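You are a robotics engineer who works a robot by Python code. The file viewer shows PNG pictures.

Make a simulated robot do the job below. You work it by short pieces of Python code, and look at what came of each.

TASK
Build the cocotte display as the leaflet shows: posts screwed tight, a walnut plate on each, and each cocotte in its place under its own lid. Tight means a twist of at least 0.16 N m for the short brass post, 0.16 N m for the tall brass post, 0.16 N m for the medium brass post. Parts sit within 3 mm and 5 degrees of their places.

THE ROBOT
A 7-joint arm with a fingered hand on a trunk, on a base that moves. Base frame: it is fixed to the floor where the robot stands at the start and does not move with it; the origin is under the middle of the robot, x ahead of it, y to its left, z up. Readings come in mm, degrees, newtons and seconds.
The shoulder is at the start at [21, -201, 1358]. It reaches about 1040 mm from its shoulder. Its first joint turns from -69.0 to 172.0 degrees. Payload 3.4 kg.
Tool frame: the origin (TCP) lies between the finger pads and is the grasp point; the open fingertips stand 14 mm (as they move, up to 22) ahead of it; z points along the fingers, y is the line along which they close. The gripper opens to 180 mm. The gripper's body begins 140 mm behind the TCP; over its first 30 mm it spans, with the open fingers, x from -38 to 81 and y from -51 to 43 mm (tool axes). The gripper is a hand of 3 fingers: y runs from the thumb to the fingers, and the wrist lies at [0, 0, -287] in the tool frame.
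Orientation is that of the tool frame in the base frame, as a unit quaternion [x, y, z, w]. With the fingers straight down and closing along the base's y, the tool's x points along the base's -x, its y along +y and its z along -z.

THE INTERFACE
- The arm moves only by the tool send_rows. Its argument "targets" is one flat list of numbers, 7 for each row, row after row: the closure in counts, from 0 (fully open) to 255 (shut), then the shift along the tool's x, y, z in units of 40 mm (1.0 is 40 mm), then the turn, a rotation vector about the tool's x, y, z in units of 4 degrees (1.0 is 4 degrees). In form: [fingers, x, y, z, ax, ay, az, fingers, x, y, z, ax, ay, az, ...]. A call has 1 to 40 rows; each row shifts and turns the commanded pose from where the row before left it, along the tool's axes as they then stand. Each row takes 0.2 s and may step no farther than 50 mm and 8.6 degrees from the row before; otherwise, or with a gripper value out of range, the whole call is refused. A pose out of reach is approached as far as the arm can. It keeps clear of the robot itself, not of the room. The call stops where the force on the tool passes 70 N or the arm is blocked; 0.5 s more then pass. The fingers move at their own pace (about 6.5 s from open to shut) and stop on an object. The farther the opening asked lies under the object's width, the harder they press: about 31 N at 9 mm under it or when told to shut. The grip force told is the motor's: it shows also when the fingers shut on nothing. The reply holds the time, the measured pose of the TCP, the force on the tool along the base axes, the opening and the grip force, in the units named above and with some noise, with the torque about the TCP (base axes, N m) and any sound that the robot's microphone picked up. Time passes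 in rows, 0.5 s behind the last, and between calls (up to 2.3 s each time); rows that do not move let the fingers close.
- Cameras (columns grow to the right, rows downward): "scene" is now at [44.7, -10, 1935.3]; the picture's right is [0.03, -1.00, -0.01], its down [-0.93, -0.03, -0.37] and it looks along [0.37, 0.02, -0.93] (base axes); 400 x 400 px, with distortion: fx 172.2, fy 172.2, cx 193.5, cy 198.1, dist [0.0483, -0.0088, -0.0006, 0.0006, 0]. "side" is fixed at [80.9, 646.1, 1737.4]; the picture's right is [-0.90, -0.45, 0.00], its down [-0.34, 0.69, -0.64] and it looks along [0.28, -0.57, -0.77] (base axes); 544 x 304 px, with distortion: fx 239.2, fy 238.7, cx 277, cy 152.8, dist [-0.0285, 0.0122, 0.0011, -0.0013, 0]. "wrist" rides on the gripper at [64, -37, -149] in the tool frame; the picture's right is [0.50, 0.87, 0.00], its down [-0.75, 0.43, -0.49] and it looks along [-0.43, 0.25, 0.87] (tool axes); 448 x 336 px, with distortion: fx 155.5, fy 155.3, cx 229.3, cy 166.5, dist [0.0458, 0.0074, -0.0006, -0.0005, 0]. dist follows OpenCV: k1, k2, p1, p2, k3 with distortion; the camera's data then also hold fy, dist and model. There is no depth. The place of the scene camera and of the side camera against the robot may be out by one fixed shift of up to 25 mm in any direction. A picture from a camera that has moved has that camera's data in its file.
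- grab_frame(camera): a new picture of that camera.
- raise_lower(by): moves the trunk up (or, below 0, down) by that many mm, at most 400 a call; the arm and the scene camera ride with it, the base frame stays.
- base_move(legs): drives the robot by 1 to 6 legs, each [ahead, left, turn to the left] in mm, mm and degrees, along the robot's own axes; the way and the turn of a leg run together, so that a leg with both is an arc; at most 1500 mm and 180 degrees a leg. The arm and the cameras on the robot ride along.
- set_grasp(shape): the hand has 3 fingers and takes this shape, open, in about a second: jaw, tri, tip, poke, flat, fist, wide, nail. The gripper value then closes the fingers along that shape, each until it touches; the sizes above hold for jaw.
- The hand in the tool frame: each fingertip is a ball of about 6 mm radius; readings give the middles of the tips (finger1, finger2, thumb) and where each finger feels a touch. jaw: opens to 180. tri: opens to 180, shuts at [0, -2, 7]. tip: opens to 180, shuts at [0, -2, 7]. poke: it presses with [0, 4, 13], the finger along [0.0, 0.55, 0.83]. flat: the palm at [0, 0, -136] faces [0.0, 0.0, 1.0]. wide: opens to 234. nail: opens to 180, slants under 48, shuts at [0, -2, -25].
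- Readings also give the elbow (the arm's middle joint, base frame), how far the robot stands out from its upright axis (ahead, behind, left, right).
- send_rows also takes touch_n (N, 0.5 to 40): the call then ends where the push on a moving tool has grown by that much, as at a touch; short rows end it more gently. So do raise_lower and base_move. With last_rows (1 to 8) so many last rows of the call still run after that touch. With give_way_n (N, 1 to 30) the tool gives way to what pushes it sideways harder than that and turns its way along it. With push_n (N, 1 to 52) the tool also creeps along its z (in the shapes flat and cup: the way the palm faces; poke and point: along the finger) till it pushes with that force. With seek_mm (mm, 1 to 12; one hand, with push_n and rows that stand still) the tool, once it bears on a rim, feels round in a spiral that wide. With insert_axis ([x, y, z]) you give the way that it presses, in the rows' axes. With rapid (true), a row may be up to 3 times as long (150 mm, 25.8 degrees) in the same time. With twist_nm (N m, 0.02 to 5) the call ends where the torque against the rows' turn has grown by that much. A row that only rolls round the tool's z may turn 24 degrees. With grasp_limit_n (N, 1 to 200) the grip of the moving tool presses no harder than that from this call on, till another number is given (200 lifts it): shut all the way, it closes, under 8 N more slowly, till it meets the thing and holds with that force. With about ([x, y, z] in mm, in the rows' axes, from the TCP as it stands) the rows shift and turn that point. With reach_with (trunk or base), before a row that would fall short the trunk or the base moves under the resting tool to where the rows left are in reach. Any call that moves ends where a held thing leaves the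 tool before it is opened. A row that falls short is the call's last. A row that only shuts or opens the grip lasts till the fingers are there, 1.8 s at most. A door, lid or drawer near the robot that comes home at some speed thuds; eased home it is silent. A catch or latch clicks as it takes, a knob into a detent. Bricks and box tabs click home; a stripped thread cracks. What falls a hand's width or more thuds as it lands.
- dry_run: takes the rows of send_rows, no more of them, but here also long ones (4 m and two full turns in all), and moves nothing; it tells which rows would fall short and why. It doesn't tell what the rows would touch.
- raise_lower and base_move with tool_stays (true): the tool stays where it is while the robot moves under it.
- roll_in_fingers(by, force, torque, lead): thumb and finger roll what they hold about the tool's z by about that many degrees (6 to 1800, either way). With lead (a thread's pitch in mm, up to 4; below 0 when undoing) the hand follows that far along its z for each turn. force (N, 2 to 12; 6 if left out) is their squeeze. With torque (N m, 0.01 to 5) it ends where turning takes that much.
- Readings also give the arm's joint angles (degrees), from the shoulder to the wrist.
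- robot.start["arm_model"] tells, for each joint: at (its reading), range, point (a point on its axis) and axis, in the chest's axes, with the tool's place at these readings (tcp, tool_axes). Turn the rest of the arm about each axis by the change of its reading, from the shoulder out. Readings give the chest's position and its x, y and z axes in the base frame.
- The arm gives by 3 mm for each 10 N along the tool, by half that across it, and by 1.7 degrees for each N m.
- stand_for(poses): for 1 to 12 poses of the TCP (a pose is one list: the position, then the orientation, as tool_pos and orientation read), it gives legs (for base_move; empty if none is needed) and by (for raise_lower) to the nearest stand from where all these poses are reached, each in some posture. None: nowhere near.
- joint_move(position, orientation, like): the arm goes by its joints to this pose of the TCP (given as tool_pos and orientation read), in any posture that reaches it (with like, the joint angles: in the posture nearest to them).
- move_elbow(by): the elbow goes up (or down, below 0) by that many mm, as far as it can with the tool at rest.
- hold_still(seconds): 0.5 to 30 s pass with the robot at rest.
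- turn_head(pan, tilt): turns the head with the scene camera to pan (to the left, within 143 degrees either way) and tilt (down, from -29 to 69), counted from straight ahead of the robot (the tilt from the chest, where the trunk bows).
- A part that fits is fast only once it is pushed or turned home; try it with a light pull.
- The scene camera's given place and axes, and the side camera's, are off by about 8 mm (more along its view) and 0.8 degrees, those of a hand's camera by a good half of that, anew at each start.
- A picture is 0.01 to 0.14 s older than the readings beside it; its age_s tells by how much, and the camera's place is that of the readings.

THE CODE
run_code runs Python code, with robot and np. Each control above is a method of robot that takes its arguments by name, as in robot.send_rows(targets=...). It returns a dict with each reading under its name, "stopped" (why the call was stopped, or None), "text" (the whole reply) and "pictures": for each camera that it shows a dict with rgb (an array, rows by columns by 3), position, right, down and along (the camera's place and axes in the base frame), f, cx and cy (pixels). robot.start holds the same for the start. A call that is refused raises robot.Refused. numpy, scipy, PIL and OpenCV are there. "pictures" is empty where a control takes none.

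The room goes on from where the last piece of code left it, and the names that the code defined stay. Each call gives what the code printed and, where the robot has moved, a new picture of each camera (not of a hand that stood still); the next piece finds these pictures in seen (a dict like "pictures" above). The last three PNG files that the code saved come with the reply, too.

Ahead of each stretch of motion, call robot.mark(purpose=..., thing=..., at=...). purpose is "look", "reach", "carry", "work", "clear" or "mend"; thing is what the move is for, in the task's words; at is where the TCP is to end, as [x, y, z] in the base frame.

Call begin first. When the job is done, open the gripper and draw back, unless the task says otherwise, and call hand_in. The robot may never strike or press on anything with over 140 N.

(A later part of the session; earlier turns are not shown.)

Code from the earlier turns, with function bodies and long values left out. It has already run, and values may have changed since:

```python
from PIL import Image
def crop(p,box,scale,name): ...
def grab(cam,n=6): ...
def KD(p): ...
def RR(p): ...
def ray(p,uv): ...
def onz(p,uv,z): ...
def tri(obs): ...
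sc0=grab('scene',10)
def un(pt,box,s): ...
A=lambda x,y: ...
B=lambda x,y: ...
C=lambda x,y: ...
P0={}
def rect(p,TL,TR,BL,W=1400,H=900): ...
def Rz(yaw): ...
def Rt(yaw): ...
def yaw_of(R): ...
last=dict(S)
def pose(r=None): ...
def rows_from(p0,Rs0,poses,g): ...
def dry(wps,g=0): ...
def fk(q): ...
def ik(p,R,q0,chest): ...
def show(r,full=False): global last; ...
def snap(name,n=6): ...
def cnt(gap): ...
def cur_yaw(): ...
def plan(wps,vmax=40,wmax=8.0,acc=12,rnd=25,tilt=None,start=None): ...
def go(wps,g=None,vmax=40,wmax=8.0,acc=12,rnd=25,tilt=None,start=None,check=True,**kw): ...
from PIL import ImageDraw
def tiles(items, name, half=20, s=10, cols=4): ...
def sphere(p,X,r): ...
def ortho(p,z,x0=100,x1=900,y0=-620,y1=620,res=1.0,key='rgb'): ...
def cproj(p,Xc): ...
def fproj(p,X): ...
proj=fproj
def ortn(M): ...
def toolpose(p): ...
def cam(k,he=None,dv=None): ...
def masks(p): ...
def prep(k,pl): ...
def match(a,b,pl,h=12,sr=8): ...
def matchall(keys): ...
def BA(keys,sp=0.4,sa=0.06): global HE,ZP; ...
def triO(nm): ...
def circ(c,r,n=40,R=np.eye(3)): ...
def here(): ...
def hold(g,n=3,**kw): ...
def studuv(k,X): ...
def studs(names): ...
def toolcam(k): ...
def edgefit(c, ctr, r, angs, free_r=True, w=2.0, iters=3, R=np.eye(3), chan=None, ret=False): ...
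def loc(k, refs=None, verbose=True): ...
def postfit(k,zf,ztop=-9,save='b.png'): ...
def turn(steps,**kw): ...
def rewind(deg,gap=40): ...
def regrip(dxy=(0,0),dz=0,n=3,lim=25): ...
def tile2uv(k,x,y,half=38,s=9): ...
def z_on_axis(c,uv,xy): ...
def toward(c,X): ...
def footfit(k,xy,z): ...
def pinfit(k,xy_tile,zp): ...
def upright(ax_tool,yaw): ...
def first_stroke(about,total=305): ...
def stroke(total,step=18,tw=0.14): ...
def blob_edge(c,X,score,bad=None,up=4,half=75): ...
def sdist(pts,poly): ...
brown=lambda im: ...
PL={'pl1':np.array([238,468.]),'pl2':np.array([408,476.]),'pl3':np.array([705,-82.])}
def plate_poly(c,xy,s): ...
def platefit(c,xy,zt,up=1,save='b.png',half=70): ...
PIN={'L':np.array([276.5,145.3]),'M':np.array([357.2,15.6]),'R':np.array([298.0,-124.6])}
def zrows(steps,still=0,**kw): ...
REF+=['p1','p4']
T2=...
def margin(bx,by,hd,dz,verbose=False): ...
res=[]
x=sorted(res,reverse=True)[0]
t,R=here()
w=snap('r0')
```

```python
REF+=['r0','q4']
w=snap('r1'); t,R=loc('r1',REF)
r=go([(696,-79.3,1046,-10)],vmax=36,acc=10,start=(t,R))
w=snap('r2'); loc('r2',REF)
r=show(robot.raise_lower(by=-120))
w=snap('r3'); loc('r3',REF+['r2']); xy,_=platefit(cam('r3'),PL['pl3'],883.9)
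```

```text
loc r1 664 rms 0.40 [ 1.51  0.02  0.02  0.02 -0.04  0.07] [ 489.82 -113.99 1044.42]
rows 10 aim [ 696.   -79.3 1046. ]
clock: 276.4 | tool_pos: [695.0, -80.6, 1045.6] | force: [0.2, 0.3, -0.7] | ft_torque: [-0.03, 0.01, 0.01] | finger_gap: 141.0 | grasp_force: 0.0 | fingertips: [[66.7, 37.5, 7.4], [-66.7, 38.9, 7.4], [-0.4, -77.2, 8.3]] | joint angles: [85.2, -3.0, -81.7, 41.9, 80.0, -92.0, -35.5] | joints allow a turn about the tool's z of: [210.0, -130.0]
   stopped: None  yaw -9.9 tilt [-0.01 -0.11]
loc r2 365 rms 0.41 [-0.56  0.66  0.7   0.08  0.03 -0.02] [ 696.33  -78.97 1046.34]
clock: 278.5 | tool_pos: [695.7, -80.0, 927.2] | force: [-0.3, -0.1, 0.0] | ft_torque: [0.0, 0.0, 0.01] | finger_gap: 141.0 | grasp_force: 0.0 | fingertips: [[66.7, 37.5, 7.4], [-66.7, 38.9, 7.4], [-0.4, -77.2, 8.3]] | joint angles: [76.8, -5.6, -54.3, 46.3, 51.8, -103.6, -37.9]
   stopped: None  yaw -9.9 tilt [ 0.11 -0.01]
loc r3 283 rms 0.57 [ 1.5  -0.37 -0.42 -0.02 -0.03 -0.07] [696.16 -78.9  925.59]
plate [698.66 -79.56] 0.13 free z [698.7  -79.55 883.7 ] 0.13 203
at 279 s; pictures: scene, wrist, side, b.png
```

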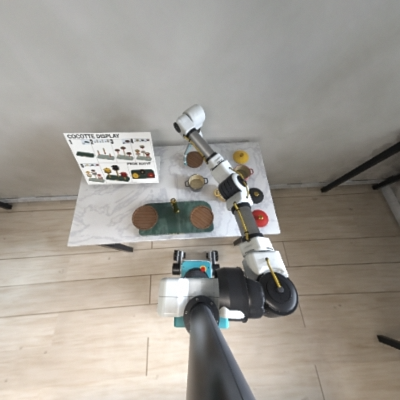

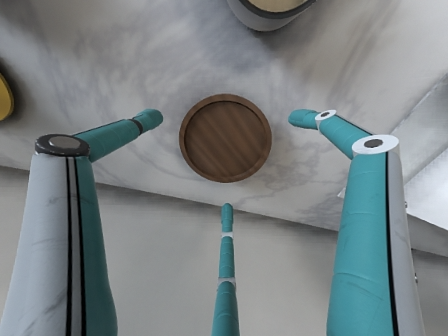

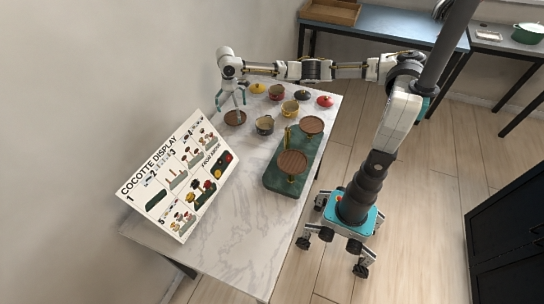

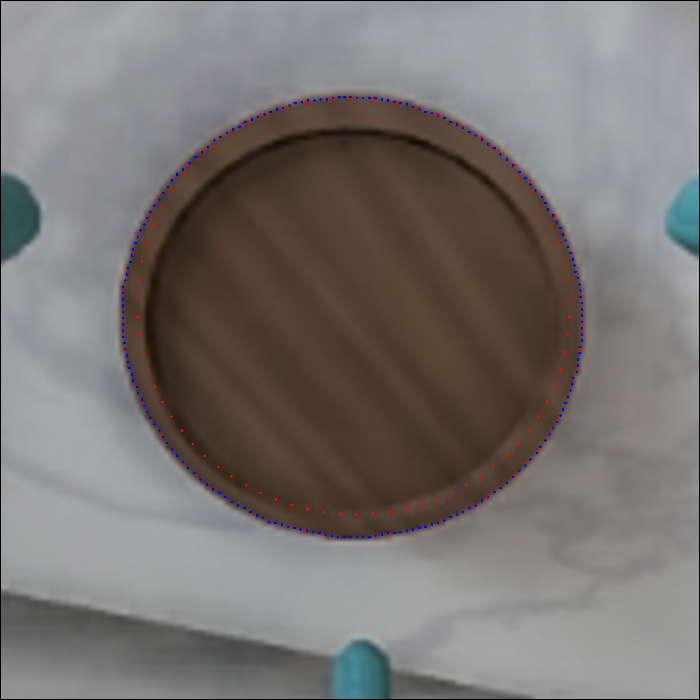

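```python
print(last['elbow'])
r=go([(*xy,885.7,-10)],g=cnt(130),vmax=15,acc=7,start=cam('r3')['tp'])
REF+=['r2']
w=snap('r4'); t,R=loc('r4',REF+['r3']); a,b=platefit(toolcam('r4'),[0,0],1,up=-1,half=80)
assert np.hypot(*b[:2])<2.5 and -0.5<b[2]<3.2
r=hold(cnt(100),4,grasp_limit_n=20)
assert 104<r['finger_gap']<116
w=snap('r5'); a,b=platefit(toolcam('r5'),[0,0],1,up=-1,half=80)
robot.mark(purpose='carry',thing='third walnut plate',at=[357.2,15.6,1069])
xy=PIN['M']-(Rt(-20)@[*b[:2],0])[:2]
r=go([(t[0],t[1],935,-10),(600,-52,1050,-13),(420,-2,1120,-19),(xy[0]+5,xy[1]-1,1120,-20),(*xy,1099,-20)],vmax=34,acc=9,rnd=25,start=(t,R))
print(last['elbow'])
w=snap('r6'); t,R=loc('r6',REF); a,b=platefit(toolcam('r6'),[0,0],.5,up=-1,half=80); print(t+R@[*b[:2],35])
```

```text
[372.6, -245.0, 1151.0]
rows 5 aim [698.66 -79.56 885.7 ]
clock: 280.6 | tool_pos: [697.9, -80.9, 886.6] | force: [-0.7, 0.5, 0.2] | ft_torque: [0.0, -0.01, 0.04] | finger_gap: 130.4 | grasp_force: 0.0 | fingertips: [[61.6, 35.6, 6.5], [-60.9, 35.2, 7.0], [0.1, -72.5, 7.3]] | joint angles: [74.8, -6.5, -55.7, 42.6, 50.9, -99.4, -39.6] | joints allow a turn about the tool's z of: [230.0, -130.0]
   stopped: None  yaw -9.9 tilt [-0.01 -0.11]
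code9:9: RuntimeWarning: overflow encountered in cast
  m=fproj(p,P).reshape(*X.shape,2).astype(np.float32); m[(Xc[:,2]<10).reshape(X.shape)]=-10
loc r4 231 rms 0.58 [-0.13 -0.47 -0.53  0.11 -0.02 -0.04] [698.07 -80.21 885.5 ]
plate [-0.16  0.7 ] 0.18 free z [-0.23  0.72  1.39] 0.15 233
clock: 282.1 | tool_pos: [698.2, -81.1, 886.4] | force: [0.8, -0.6, 0.2] | mean force: [0.21, -0.67, -0.08] | ft_torque: [-0.05, -0.02, 0.01] | finger_gap: 109.4 | grasp_force: 19.8 | fingertips: [[52.0, 30.6, 6.1], [-53.9, 31.3, 6.9], [-0.2, -61.2, 6.8]] | touch: [[50.6, 29.5, 6.8], [-50.3, 30.1, 7.2], [-0.3, -58.2, 6.5]] | joint angles: [74.8, -6.5, -55.7, 42.7, 50.8, -99.3, -39.6] | joints allow a turn about the tool's z of: [230.0, -130.0]
   stopped: None  yaw -9.9 tilt [-0.01 -0.11]
plate [0.68 1.01] 0.15 free z [0.62 1.03 1.28] 0.15 203
rows 18 aim [ 357.43   14.42 1099.  ]
clock: 286.8 | tool_pos: [359.0, 13.8, 1099.4] | force: [-0.4, 0.8, -1.8] | ft_torque: [0.01, 0.0, -0.01] | finger_gap: 109.1 | grasp_force: 20.0 | fingertips: [[54.9, 31.7, 6.9], [-53.2, 31.9, 7.3], [-0.2, -61.2, 6.8]] | touch: [[51.4, 30.1, 7.0], [-51.8, 29.8, 6.1], [-0.2, -57.1, 6.9]] | joint angles: [107.1, 10.7, -78.7, 115.6, 109.2, -96.2, 37.2] | joints allow a turn about the tool's z of: [170.0, -210.0]
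   stopped: None  yaw -19.7 tilt [-0.02 -0.11]
[365.1, -346.8, 1339.7]
loc r6 303 rms 0.39 [-2.5  -0.22  0.1  -0.01  0.06  0.01] [ 357.27   14.34 1099.58]
plate [0.64 0.56] 0.27 free z [0.58 0.89 1.45] 0.2 205
[ 357.     15.36 1064.58]
at 287 s; pictures: scene, wrist, side, b.png
```

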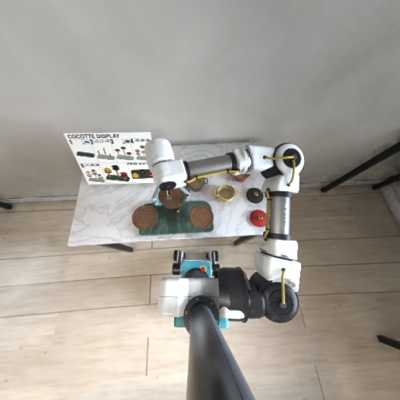

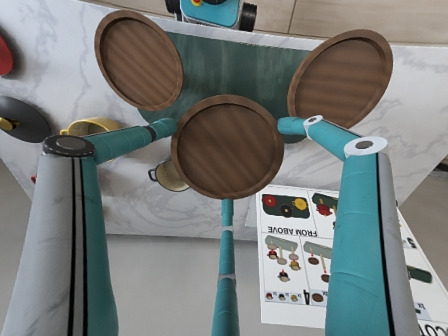

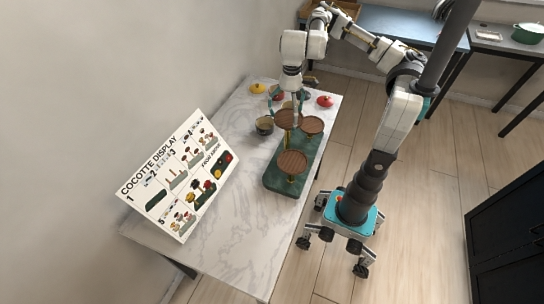

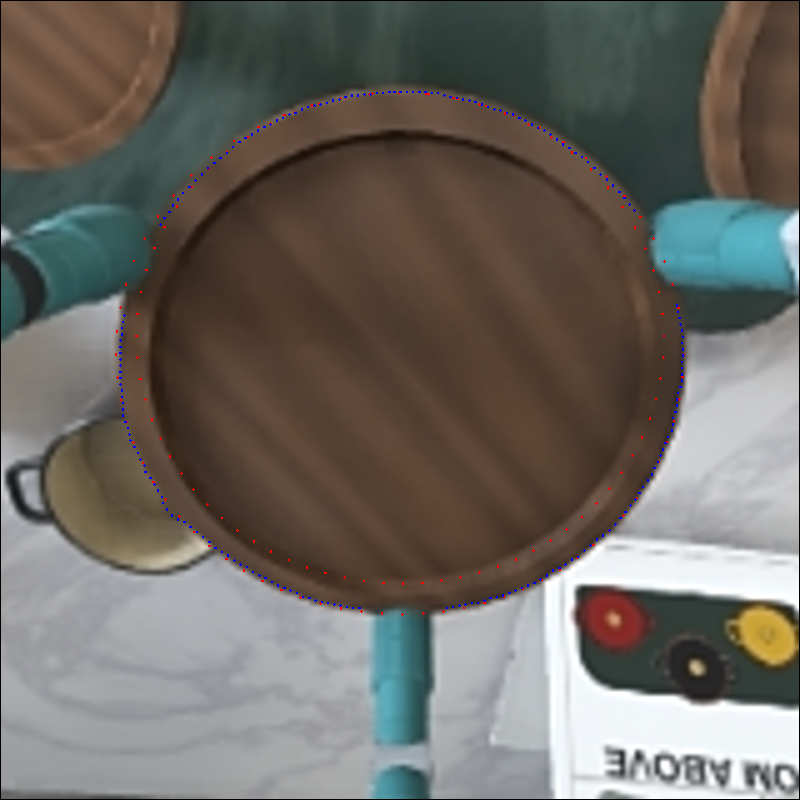

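```python
xy=PIN['M']+[.3,.1]-(Rt(-20)@[.6,.9,0])[:2]
r=go([(*xy,1092,-20),(*xy,1064,-20)],vmax=2.5,acc=2,rnd=3,start=cam('r6')['tp'],touch_n=4)
w=snap('r7'); t,R=loc('r7',REF); a,b=platefit(toolcam('r7'),[0,0],1,up=-1,half=80); print(t+R@b)
assert (t+R@b)[2]<1070
robot.mark(purpose='work',thing='third walnut plate',at=[*map(float,xy),1068])
r=zrows([1.5,1.5,1],still=2)
w=snap('r8'); t,R=loc('r8',REF); a,b=platefit(toolcam('r8'),[0,0],1,up=-1,half=80); print(t+R@b)
platefit(cam('r6'),PIN['L'],1017,save='a.png'); platefit(cam('r6'),PIN['R'],967,save='c.png')
```

```text
rows 16 aim [ 357.76   14.65 1064.  ]
clock: 290.6 | tool_pos: [357.5, 14.3, 1068.9] | force: [0.9, 0.6, 0.6] | ft_torque: [0.01, 0.02, -0.01] | finger_gap: 109.0 | grasp_force: 20.0 | fingertips: [[53.1, 32.5, 7.3], [-53.2, 31.9, 7.3], [0.3, -59.9, 6.2]] | touch: [[50.4, 30.2, 7.0], [-50.6, 30.1, 7.7], [0.3, -57.4, 7.0]] | joint angles: [104.7, 11.0, -81.1, 117.4, 105.9, -94.4, 38.3] | joints allow a turn about the tool's z of: [170.0, -210.0] | stopped in row 16: the force on the tool changed by as much as was asked; the commanded pose now lies on the row's line, as far along as the tool got
   stopped: stopped in row 16: the force on the tool changed by as much as was asked; the commanded pose now lies on the row's line, as far along as the tool got  yaw -20.3 tilt [-0.02 -0.11]
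loc r7 261 rms 0.33 [-0.51  0.63  0.74  0.05  0.05 -0.  ] [ 357.56   14.9  1069.17]
plate [0.47 1.02] 0.2 free z [0.45 1.07 1.13] 0.2 202
[ 357.5    16.06 1068.03]
clock: 291.6 | tool_pos: [358.7, 14.2, 1069.2] | force: [0.9, -0.6, 8.2] | mean force: [1.2, -0.68, 7.86] | ft_torque: [-0.01, -0.03, -0.01] | finger_gap: 108.8 | grasp_force: 19.9 | fingertips: [[53.1, 32.5, 7.3], [-53.2, 31.9, 7.3], [0.3, -59.9, 6.2]] | touch: [[49.4, 29.8, 7.0], [-50.9, 29.8, 7.0], [-0.2, -57.1, 7.2]] | joint angles: [104.6, 10.9, -81.1, 117.5, 105.6, -94.3, 38.4] | joints allow a turn about the tool's z of: [170.0, -210.0]
   stopped: None  yaw -20.3 tilt [ 0.11 -0.02]
loc r8 257 rms 0.36 [-1.38  1.11  0.65  0.04 -0.04 -0.03] [ 357.49   14.89 1068.6 ]
plate [0.22 1.23] 0.23 free z [0.3  1.06 0.46] 0.21 203
[ 357.58   15.99 1068.14]
plate [276.62 146.42] 0.26 free z [ 277.31  144.96 1019.11] 0.14 197
plate [ 298.44 -124.87] 0.18 free z [ 298.37 -125.45  965.9 ] 0.1 210
at 292 s; pictures: scene, wrist, side, b.png, a.png, c.png
```

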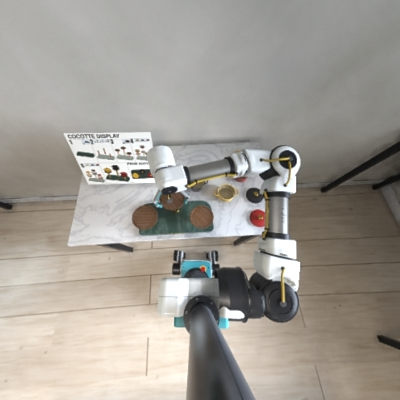

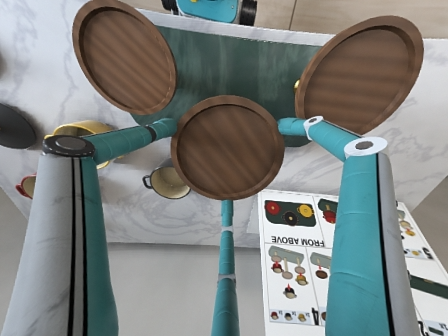

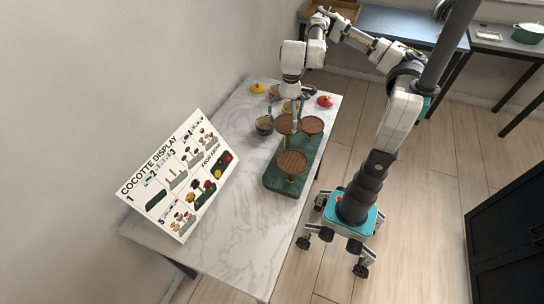

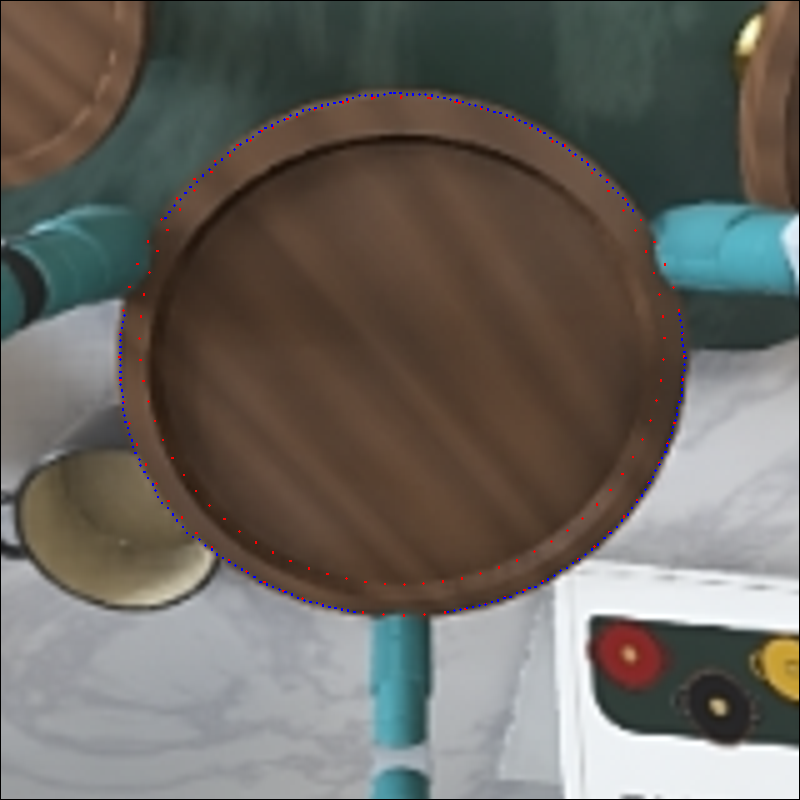

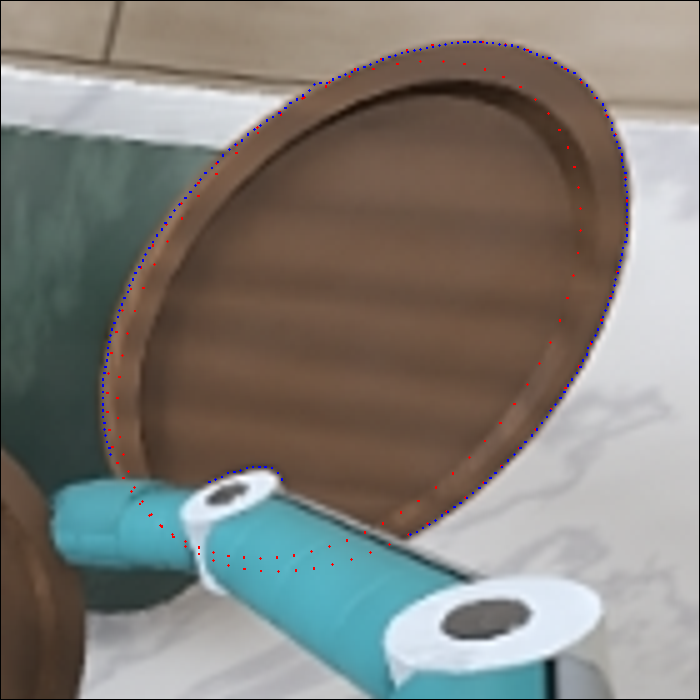

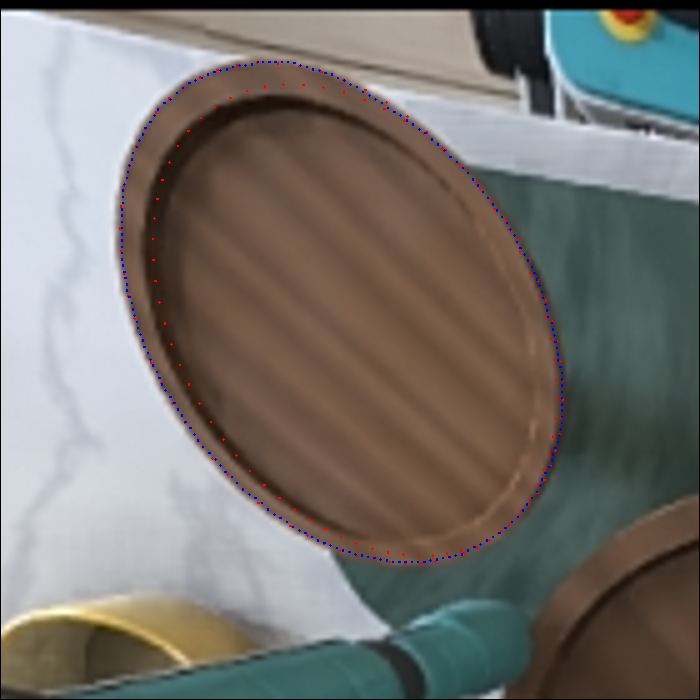

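```python
CO={'blk':np.array([535,-98.]),'yel':np.array([472,-270.]),'red':np.array([603,-368.])}
def orth(c,xy,z,half=85,res=.45,gam=.75):
    o,m=ortho(c,z,xy[0]-half,xy[0]+half,xy[1]-half,xy[1]+half,res); o=(255*(o/255)**gam).astype(np.uint8); return o
def osheet(items,name,cols=4,half=85,res=.45,rad=(50,)):
    ims=[]
    for c,xy,z,lab,*ang in items:
        o=orth(c,xy,z,half,res); n=o.shape[0]; im=Image.fromarray(o); d=ImageDraw.Draw(im); cc=half/res
        for r_ in rad:
            for a in np.radians(np.arange(0,360,10)): d.point((cc+r_/res*np.cos(a),cc+r_/res*np.sin(a)),fill='blue')
        if ang:
            a=np.radians(ang[0])
            for off in(-15,0,15):
                for s in np.arange(-80,81,2): d.point((cc-(s*np.cos(a)+off*np.sin(a))/res,cc-(-s*np.sin(a)+off*np.cos(a))/res),fill='lime')
        d.text((3,3),lab,fill='yellow'); ims.append(im)
    n=ims[0].width; M=Image.new('RGB',(n*min(cols,len(ims)),n*((len(ims)+cols-1)//cols)))
    for i,im in enumerate(ims): M.paste(im,(i%cols*n,i//cols*n))
    M.save(name)
CV={'blk':['r0','r2','u2','s4'],'yel':['q4','q6','u2','w0'],'red':['w0','w1','r2','u3']}
osheet([(cam(k),CO[n],902,k+n) for n in CO for k in CV[n]],'a.png')
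c=cam('r6'); TL,TR,BL=[P0[k]+[11,13,-13] for k in('lfTL','lfTR','lfBL')]
Image.fromarray(rect(cam('w5'),TL,TR,BL)).save('b.png')
tiles([(cam(k),proj(cam(k),[*CO[n],880])[0],[],k) for k,n in[('s4','blk'),('s4','yel'),('w3','yel')]],'c.png',half=62,s=4)
```

```text
at 292 s; pictures: a.png, b.png, c.png
```

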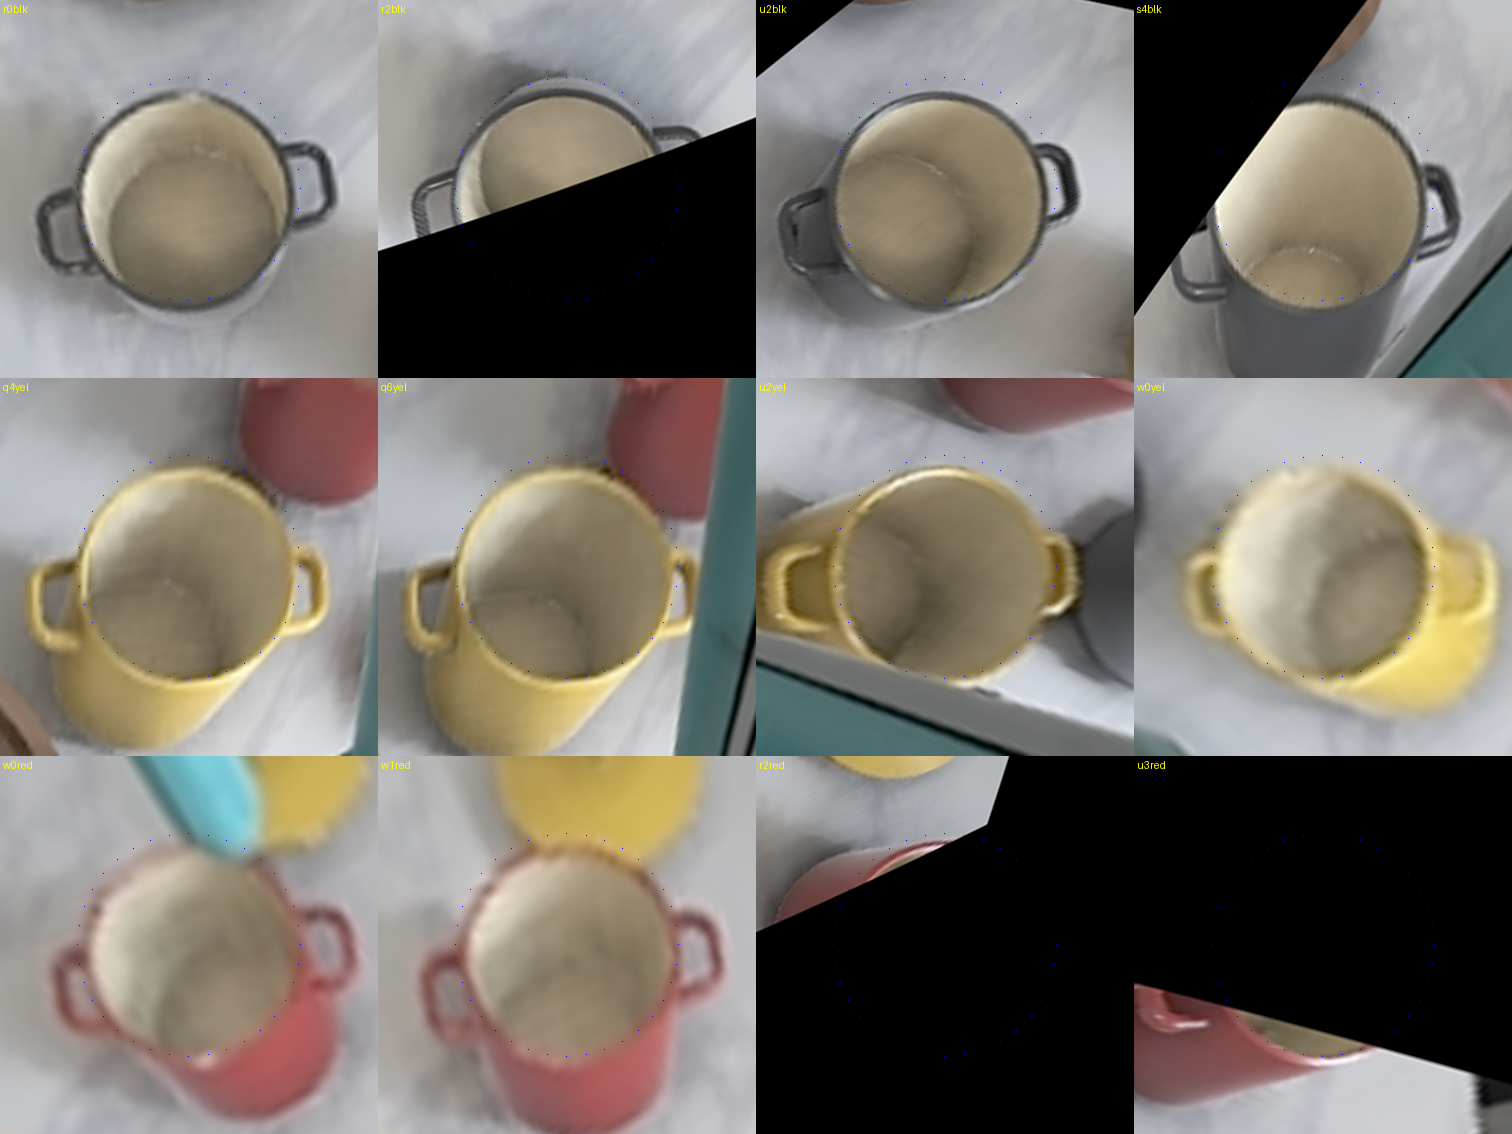

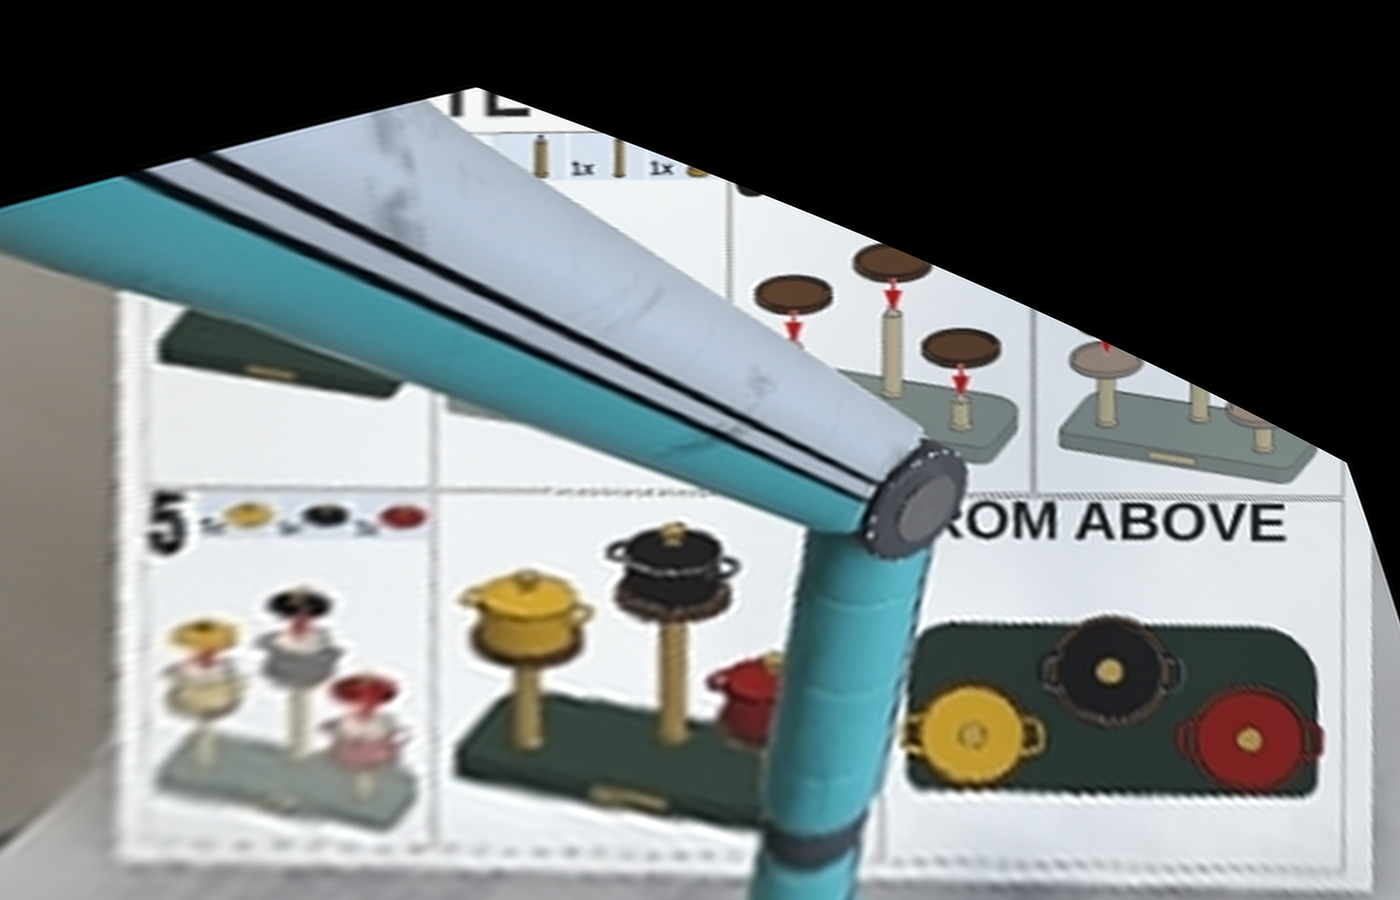

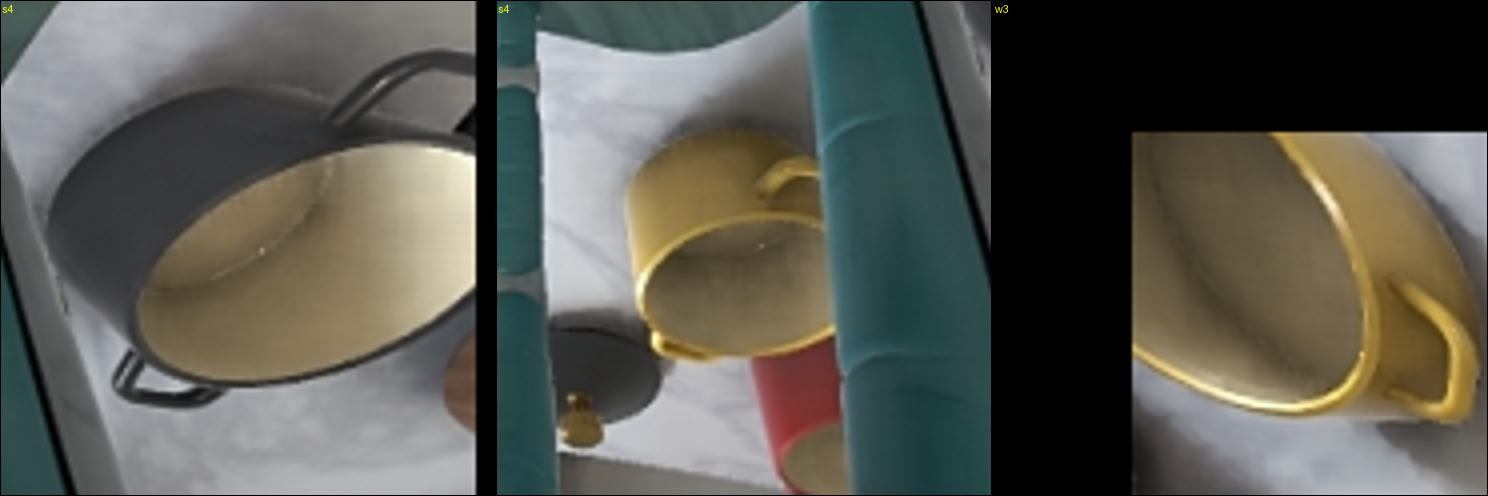

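```python
robot.mark(purpose='clear',thing='third walnut plate',at=[357.5,15,1100])
r=hold(cnt(134),1)
robot.mark(purpose='reach',thing='yellow cocotte',at=[468.5,-269,884])
t,R=here()
r=go([(t[0],t[1],1098,-20),(385,-12,1118,-21),(452,-170,1085,-24),(468.5,-269,985,-26.7),(468.5,-269,940,-26.7)],vmax=36,acc=10,rnd=24,start=(t,R))
print(last['elbow'])
def rimfit(c,xy,z,r=46.3,w=5):
    f=edgefit(c,[*xy,z],r,np.arange(0,360,3),w=w,iters=4,chan=CH); return f
w=snap('y1'); loc('y1',REF); c=cam('y1')
osheet([(c,(468.5,-269),902,'902',3.3),(c,(468.5,-269),893,'893',3.3)],'a.png',res=.25,rad=(49.5,46))
crop(w,(124,60,324,210),6,'b.png')
```

```text
clock: 294.0 | tool_pos: [359.0, 13.4, 1068.6] | force: [-0.1, 0.8, -0.8] | mean force: [-0.06, -0.06, -0.18] | ft_torque: [0.0, -0.02, 0.01] | finger_gap: 133.0 | grasp_force: 0.0 | fingertips: [[62.5, 36.8, 6.9], [-64.1, 36.3, 7.0], [-0.3, -74.4, 6.6]] | joint angles: [104.6, 11.0, -81.0, 117.3, 105.9, -94.4, 38.3] | joints allow a turn about the tool's z of: [170.0, -210.0]
   stopped: None  yaw -20.3 tilt [-0.13 -0.09]
rows 16 aim [ 468.5 -269.   940. ]
clock: 297.7 | tool_pos: [468.2, -268.5, 933.7] | force: [-0.1, 0.5, 0.0] | ft_torque: [0.02, 0.0, 0.01] | finger_gap: 133.0 | grasp_force: 0.2 | fingertips: [[62.5, 36.8, 6.9], [-64.1, 36.3, 7.0], [-0.3, -74.4, 6.6]] | joint angles: [88.9, 49.1, -87.8, 123.1, 87.9, -91.2, 10.5] | joints allow a turn about the tool's z of: [160.0, -180.0]
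   stopped: None  yaw -26.6 tilt [-0.11  0.03]
[273.0, -578.0, 1219.2]
loc y1 198 rms 0.53 [ 0.45  0.23  0.21  0.05 -0.01  0.01] [ 469.45 -269.49  934.57]
at 298 s; pictures: scene, wrist, side, a.png, b.png
```

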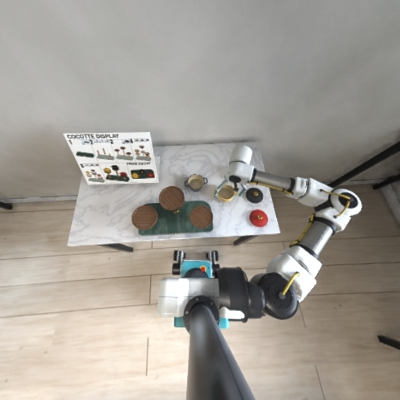

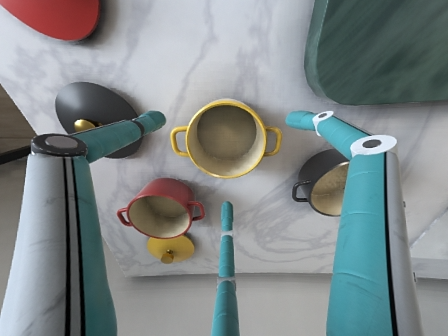

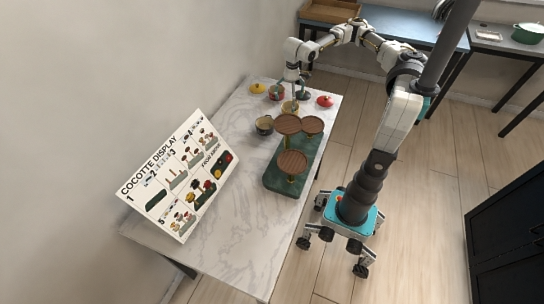

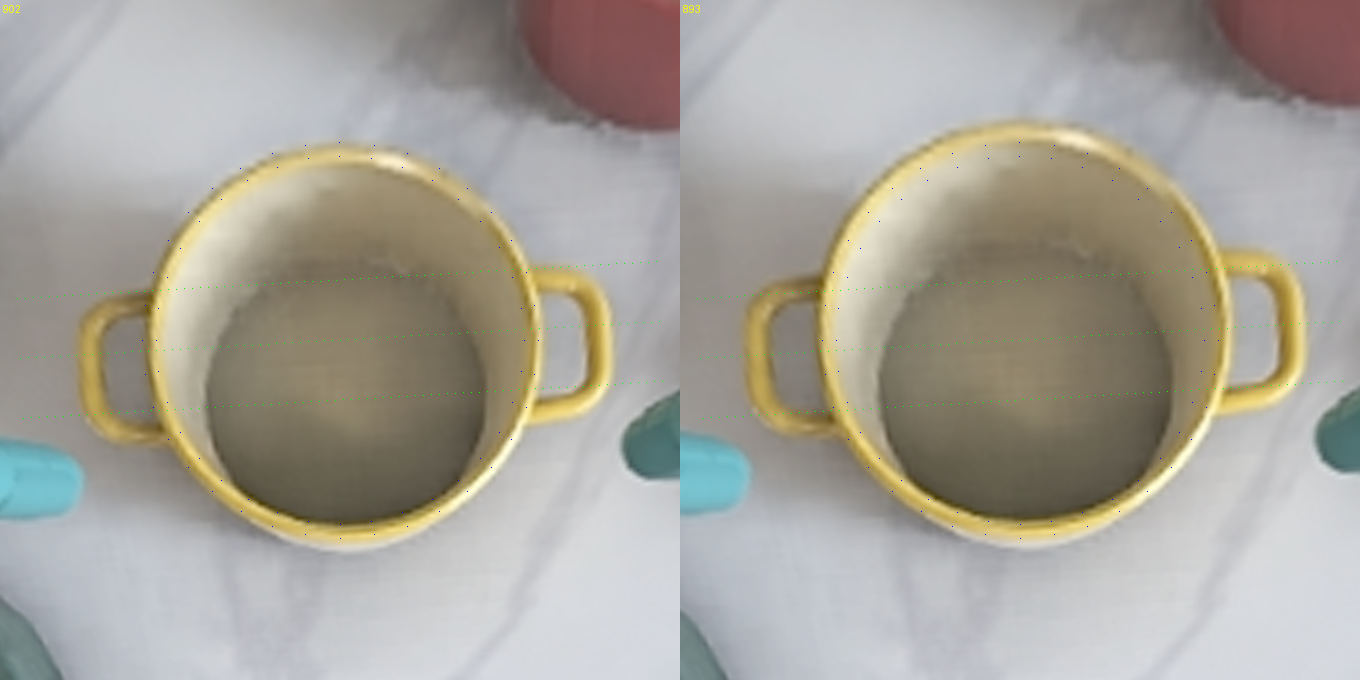

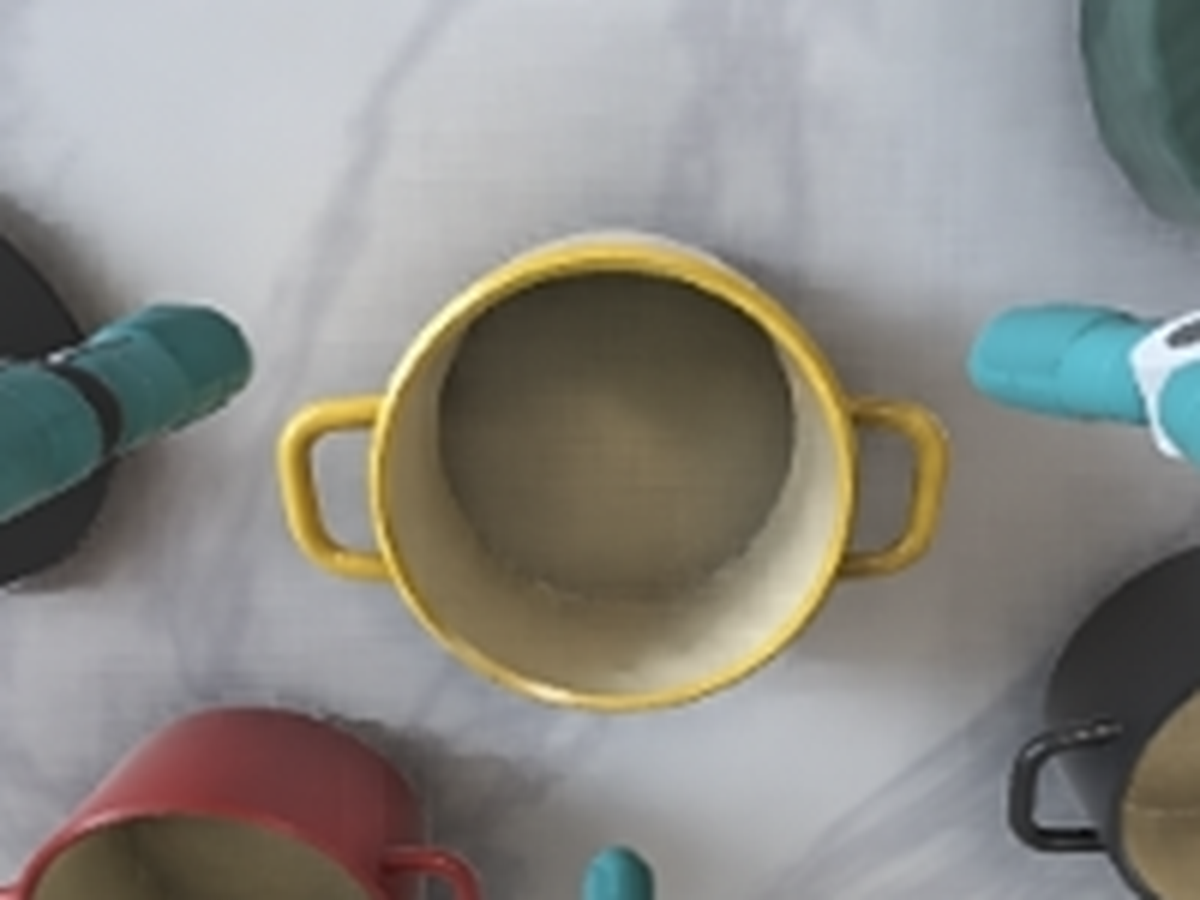

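```python
r=go([(467.9,-270.5,915,-27.1),(467.9,-270.5,885,-27.1)],g=cnt(122),vmax=15,acc=7,rnd=10,start=cam('y1')['tp'])
w=snap('y2'); t,R=loc('y2',REF+['y1'])
assert np.linalg.norm(r['force'])<3 and abs(t[2]-885)<4
r=hold(cnt(78),5,grasp_limit_n=28)
w=snap('y3'); t,R=loc('y3',REF+['y1']); c=cam('y3')
osheet([(c,t[:2],902,'902',2.9),(c,t[:2],893,'893',2.9)],'a.png',res=.25,rad=(49.2,45))
crop(w,(124,70,324,220),6,'b.png')
```

```text
rows 6 aim [ 467.9 -270.5  885. ]
clock: 299.3 | tool_pos: [466.5, -270.0, 884.4] | force: [-0.3, 0.2, 0.9] | ft_torque: [0.03, -0.04, 0.01] | finger_gap: 120.2 | grasp_force: 0.1 | fingertips: [[57.6, 33.4, 7.1], [-58.3, 33.0, 7.0], [0.5, -66.8, 6.8]] | joint angles: [85.1, 49.4, -91.6, 123.1, 81.7, -86.7, 11.2] | joints allow a turn about the tool's z of: [160.0, -180.0]
   stopped: None  yaw -27.1 tilt [ 0.11 -0.03]
loc y2 207 rms 0.52 [ 1.71 -0.23 -1.4   0.03  0.07  0.03] [ 466.85 -270.5   884.56]
clock: 301.3 | tool_pos: [466.2, -270.5, 883.9] | force: [-1.3, -1.6, 0.1] | mean force: [0.0, -0.61, -0.09] | ft_torque: [0.06, -0.02, 0.01] | finger_gap: 88.1 | grasp_force: 27.8 | fingertips: [[44.1, 26.9, 7.1], [-47.1, 26.8, 7.2], [0.0, -48.9, 6.1]] | touch: [[41.7, 24.2, 6.2], [-44.5, 26.2, 7.2], [-0.1, -45.5, 6.4]] | joint angles: [85.0, 49.5, -91.6, 123.2, 81.6, -86.6, 11.2] | joints allow a turn about the tool's z of: [160.0, -180.0]
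   stopped: None  yaw -27.1 tilt [0.25 0.06]
loc y3 218 rms 0.53 [ 0.3  -0.55 -0.75 -0.06 -0.01 -0.06] [ 466.54 -270.99  884.04]
at 301 s; pictures: scene, wrist, side, a.png, b.png
```

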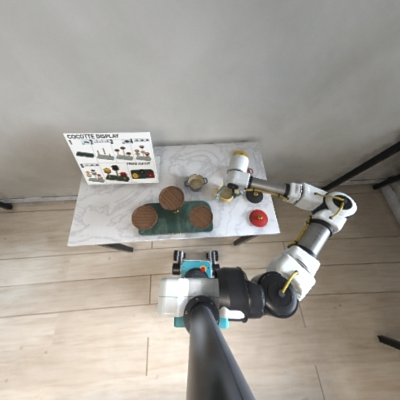

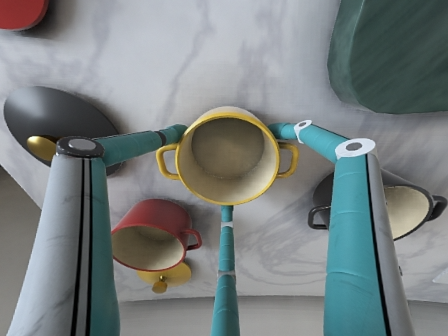

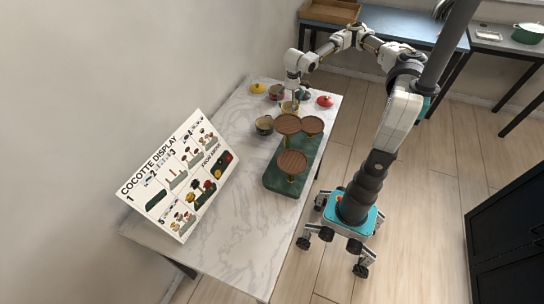

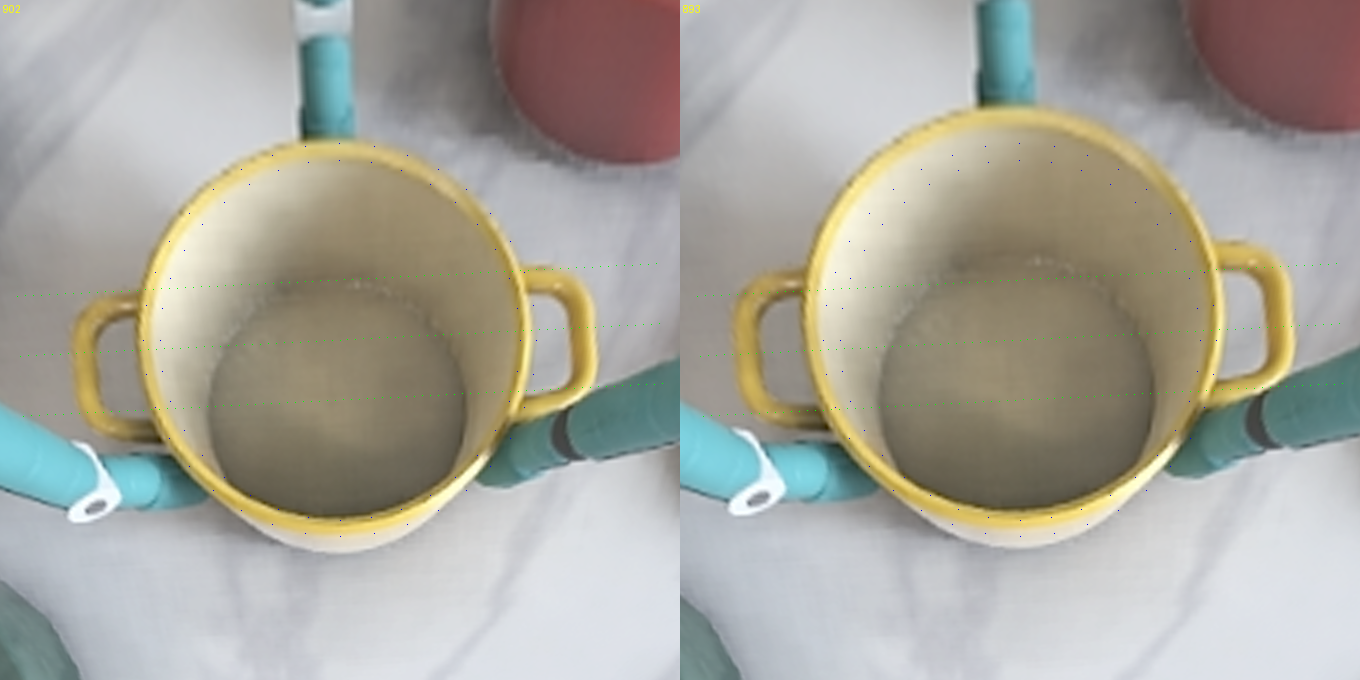

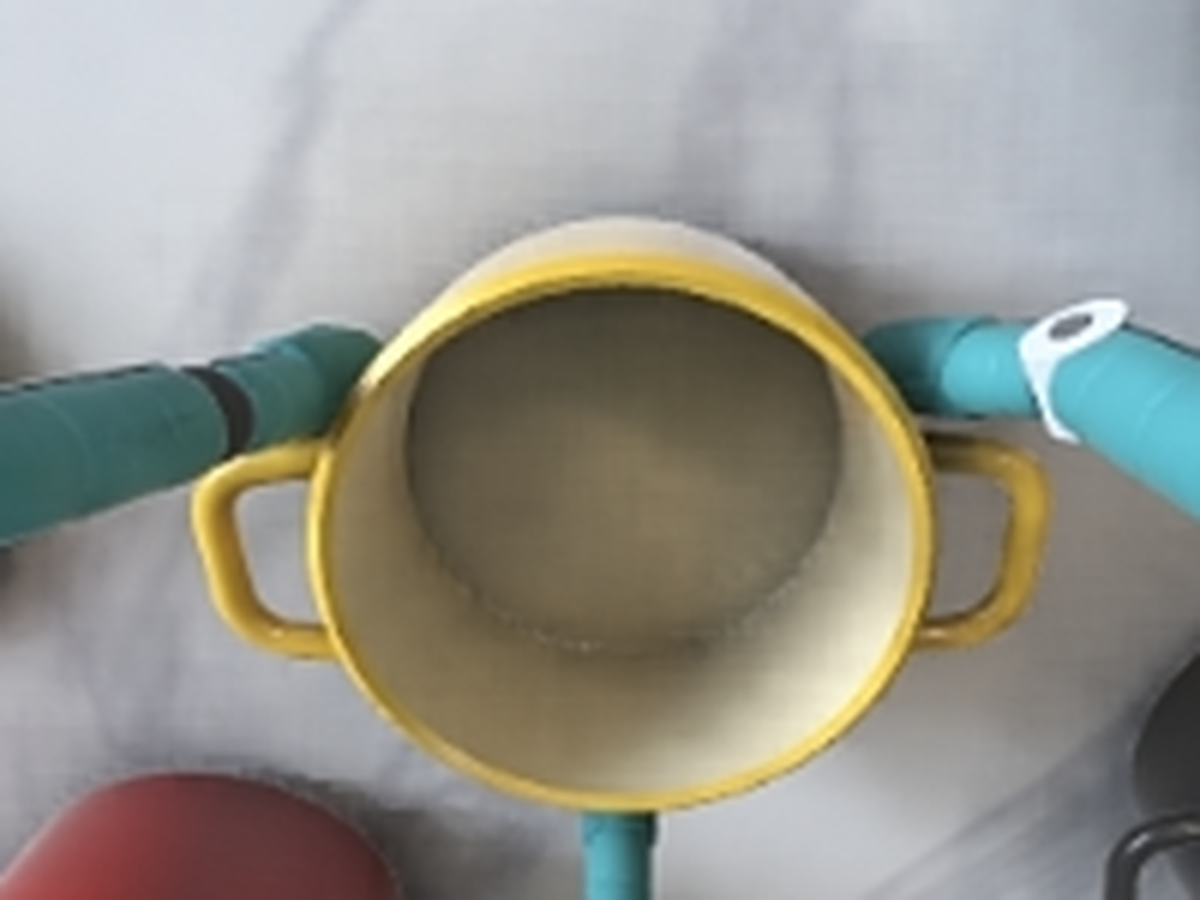

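```python
PIN={'L':np.array([277.0,145.6]),'M':np.array([357.4,15.8]),'R':np.array([298.3,-124.9])}
robot.mark(purpose='carry',thing='yellow cocotte',at=[277,145.6,1047])
t,R=cam('y3')['tp']
r=go([(t[0],t[1],925,-27.1)],vmax=15,acc=6,start=(t,R))
assert r['force'][2]>-8 and 84<r['finger_gap']<94 and not r['stopped']
xy=PIN['L']-[.5,1.2]
r=go([(462,-258,1000,-27),(430,-150,1118,-26.5),(370,20,1142,-26),(xy[0]+6,xy[1]-8,1125,-25.4),(*xy,1068,-25.4)],vmax=32,acc=8,rnd=28,start=here())
w=snap('y4'); t,R=loc('y4',REF); c=cam('y4')
osheet([(c,PIN['L'],t[2]+18,'rim',4.5),(c,PIN['L'],t[2]+9,'handles',4.5)],'a.png',res=.25,rad=(49.2,45))
```

```text
rows 5 aim [ 466.54 -270.99  925.  ]
clock: 302.7 | tool_pos: [465.4, -271.0, 925.6] | force: [0.3, 0.9, -4.6] | ft_torque: [-0.04, 0.04, -0.01] | finger_gap: 88.2 | grasp_force: 27.7 | fingertips: [[45.2, 27.0, 6.9], [-45.7, 28.3, 6.8], [0.0, -47.8, 6.3]] | touch: [[41.9, 24.3, 6.7], [-43.3, 27.1, 6.9], [-0.3, -46.0, 5.8]] | joint angles: [88.3, 49.6, -88.5, 123.7, 87.0, -90.3, 11.3] | joints allow a turn about the tool's z of: [160.0, -180.0]
   stopped: None  yaw -27.1 tilt [-0.31  0.19]
rows 23 aim [ 276.5  144.4 1068. ]
clock: 308.4 | tool_pos: [278.0, 144.2, 1068.4] | force: [-1.3, -0.6, -4.6] | ft_torque: [-0.02, 0.0, 0.0] | finger_gap: 88.2 | grasp_force: 28.2 | fingertips: [[45.2, 27.0, 6.9], [-45.7, 28.3, 6.8], [0.0, -47.8, 6.3]] | touch: [[41.0, 25.8, 8.1], [-43.0, 26.7, 6.5], [0.3, -44.4, 6.8]] | joint angles: [109.1, -9.1, -81.9, 107.6, 107.1, -89.9, 53.7] | joints allow a turn about the tool's z of: [150.0, -220.0]
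   stopped: None  yaw -25.8 tilt [0.14 0.09]
loc y4 366 rms 0.31 [-2.09  1.21  0.29  0.07  0.06  0.08] [ 276.77  145.41 1068.39]
at 308 s; pictures: scene, wrist, side, a.png
```

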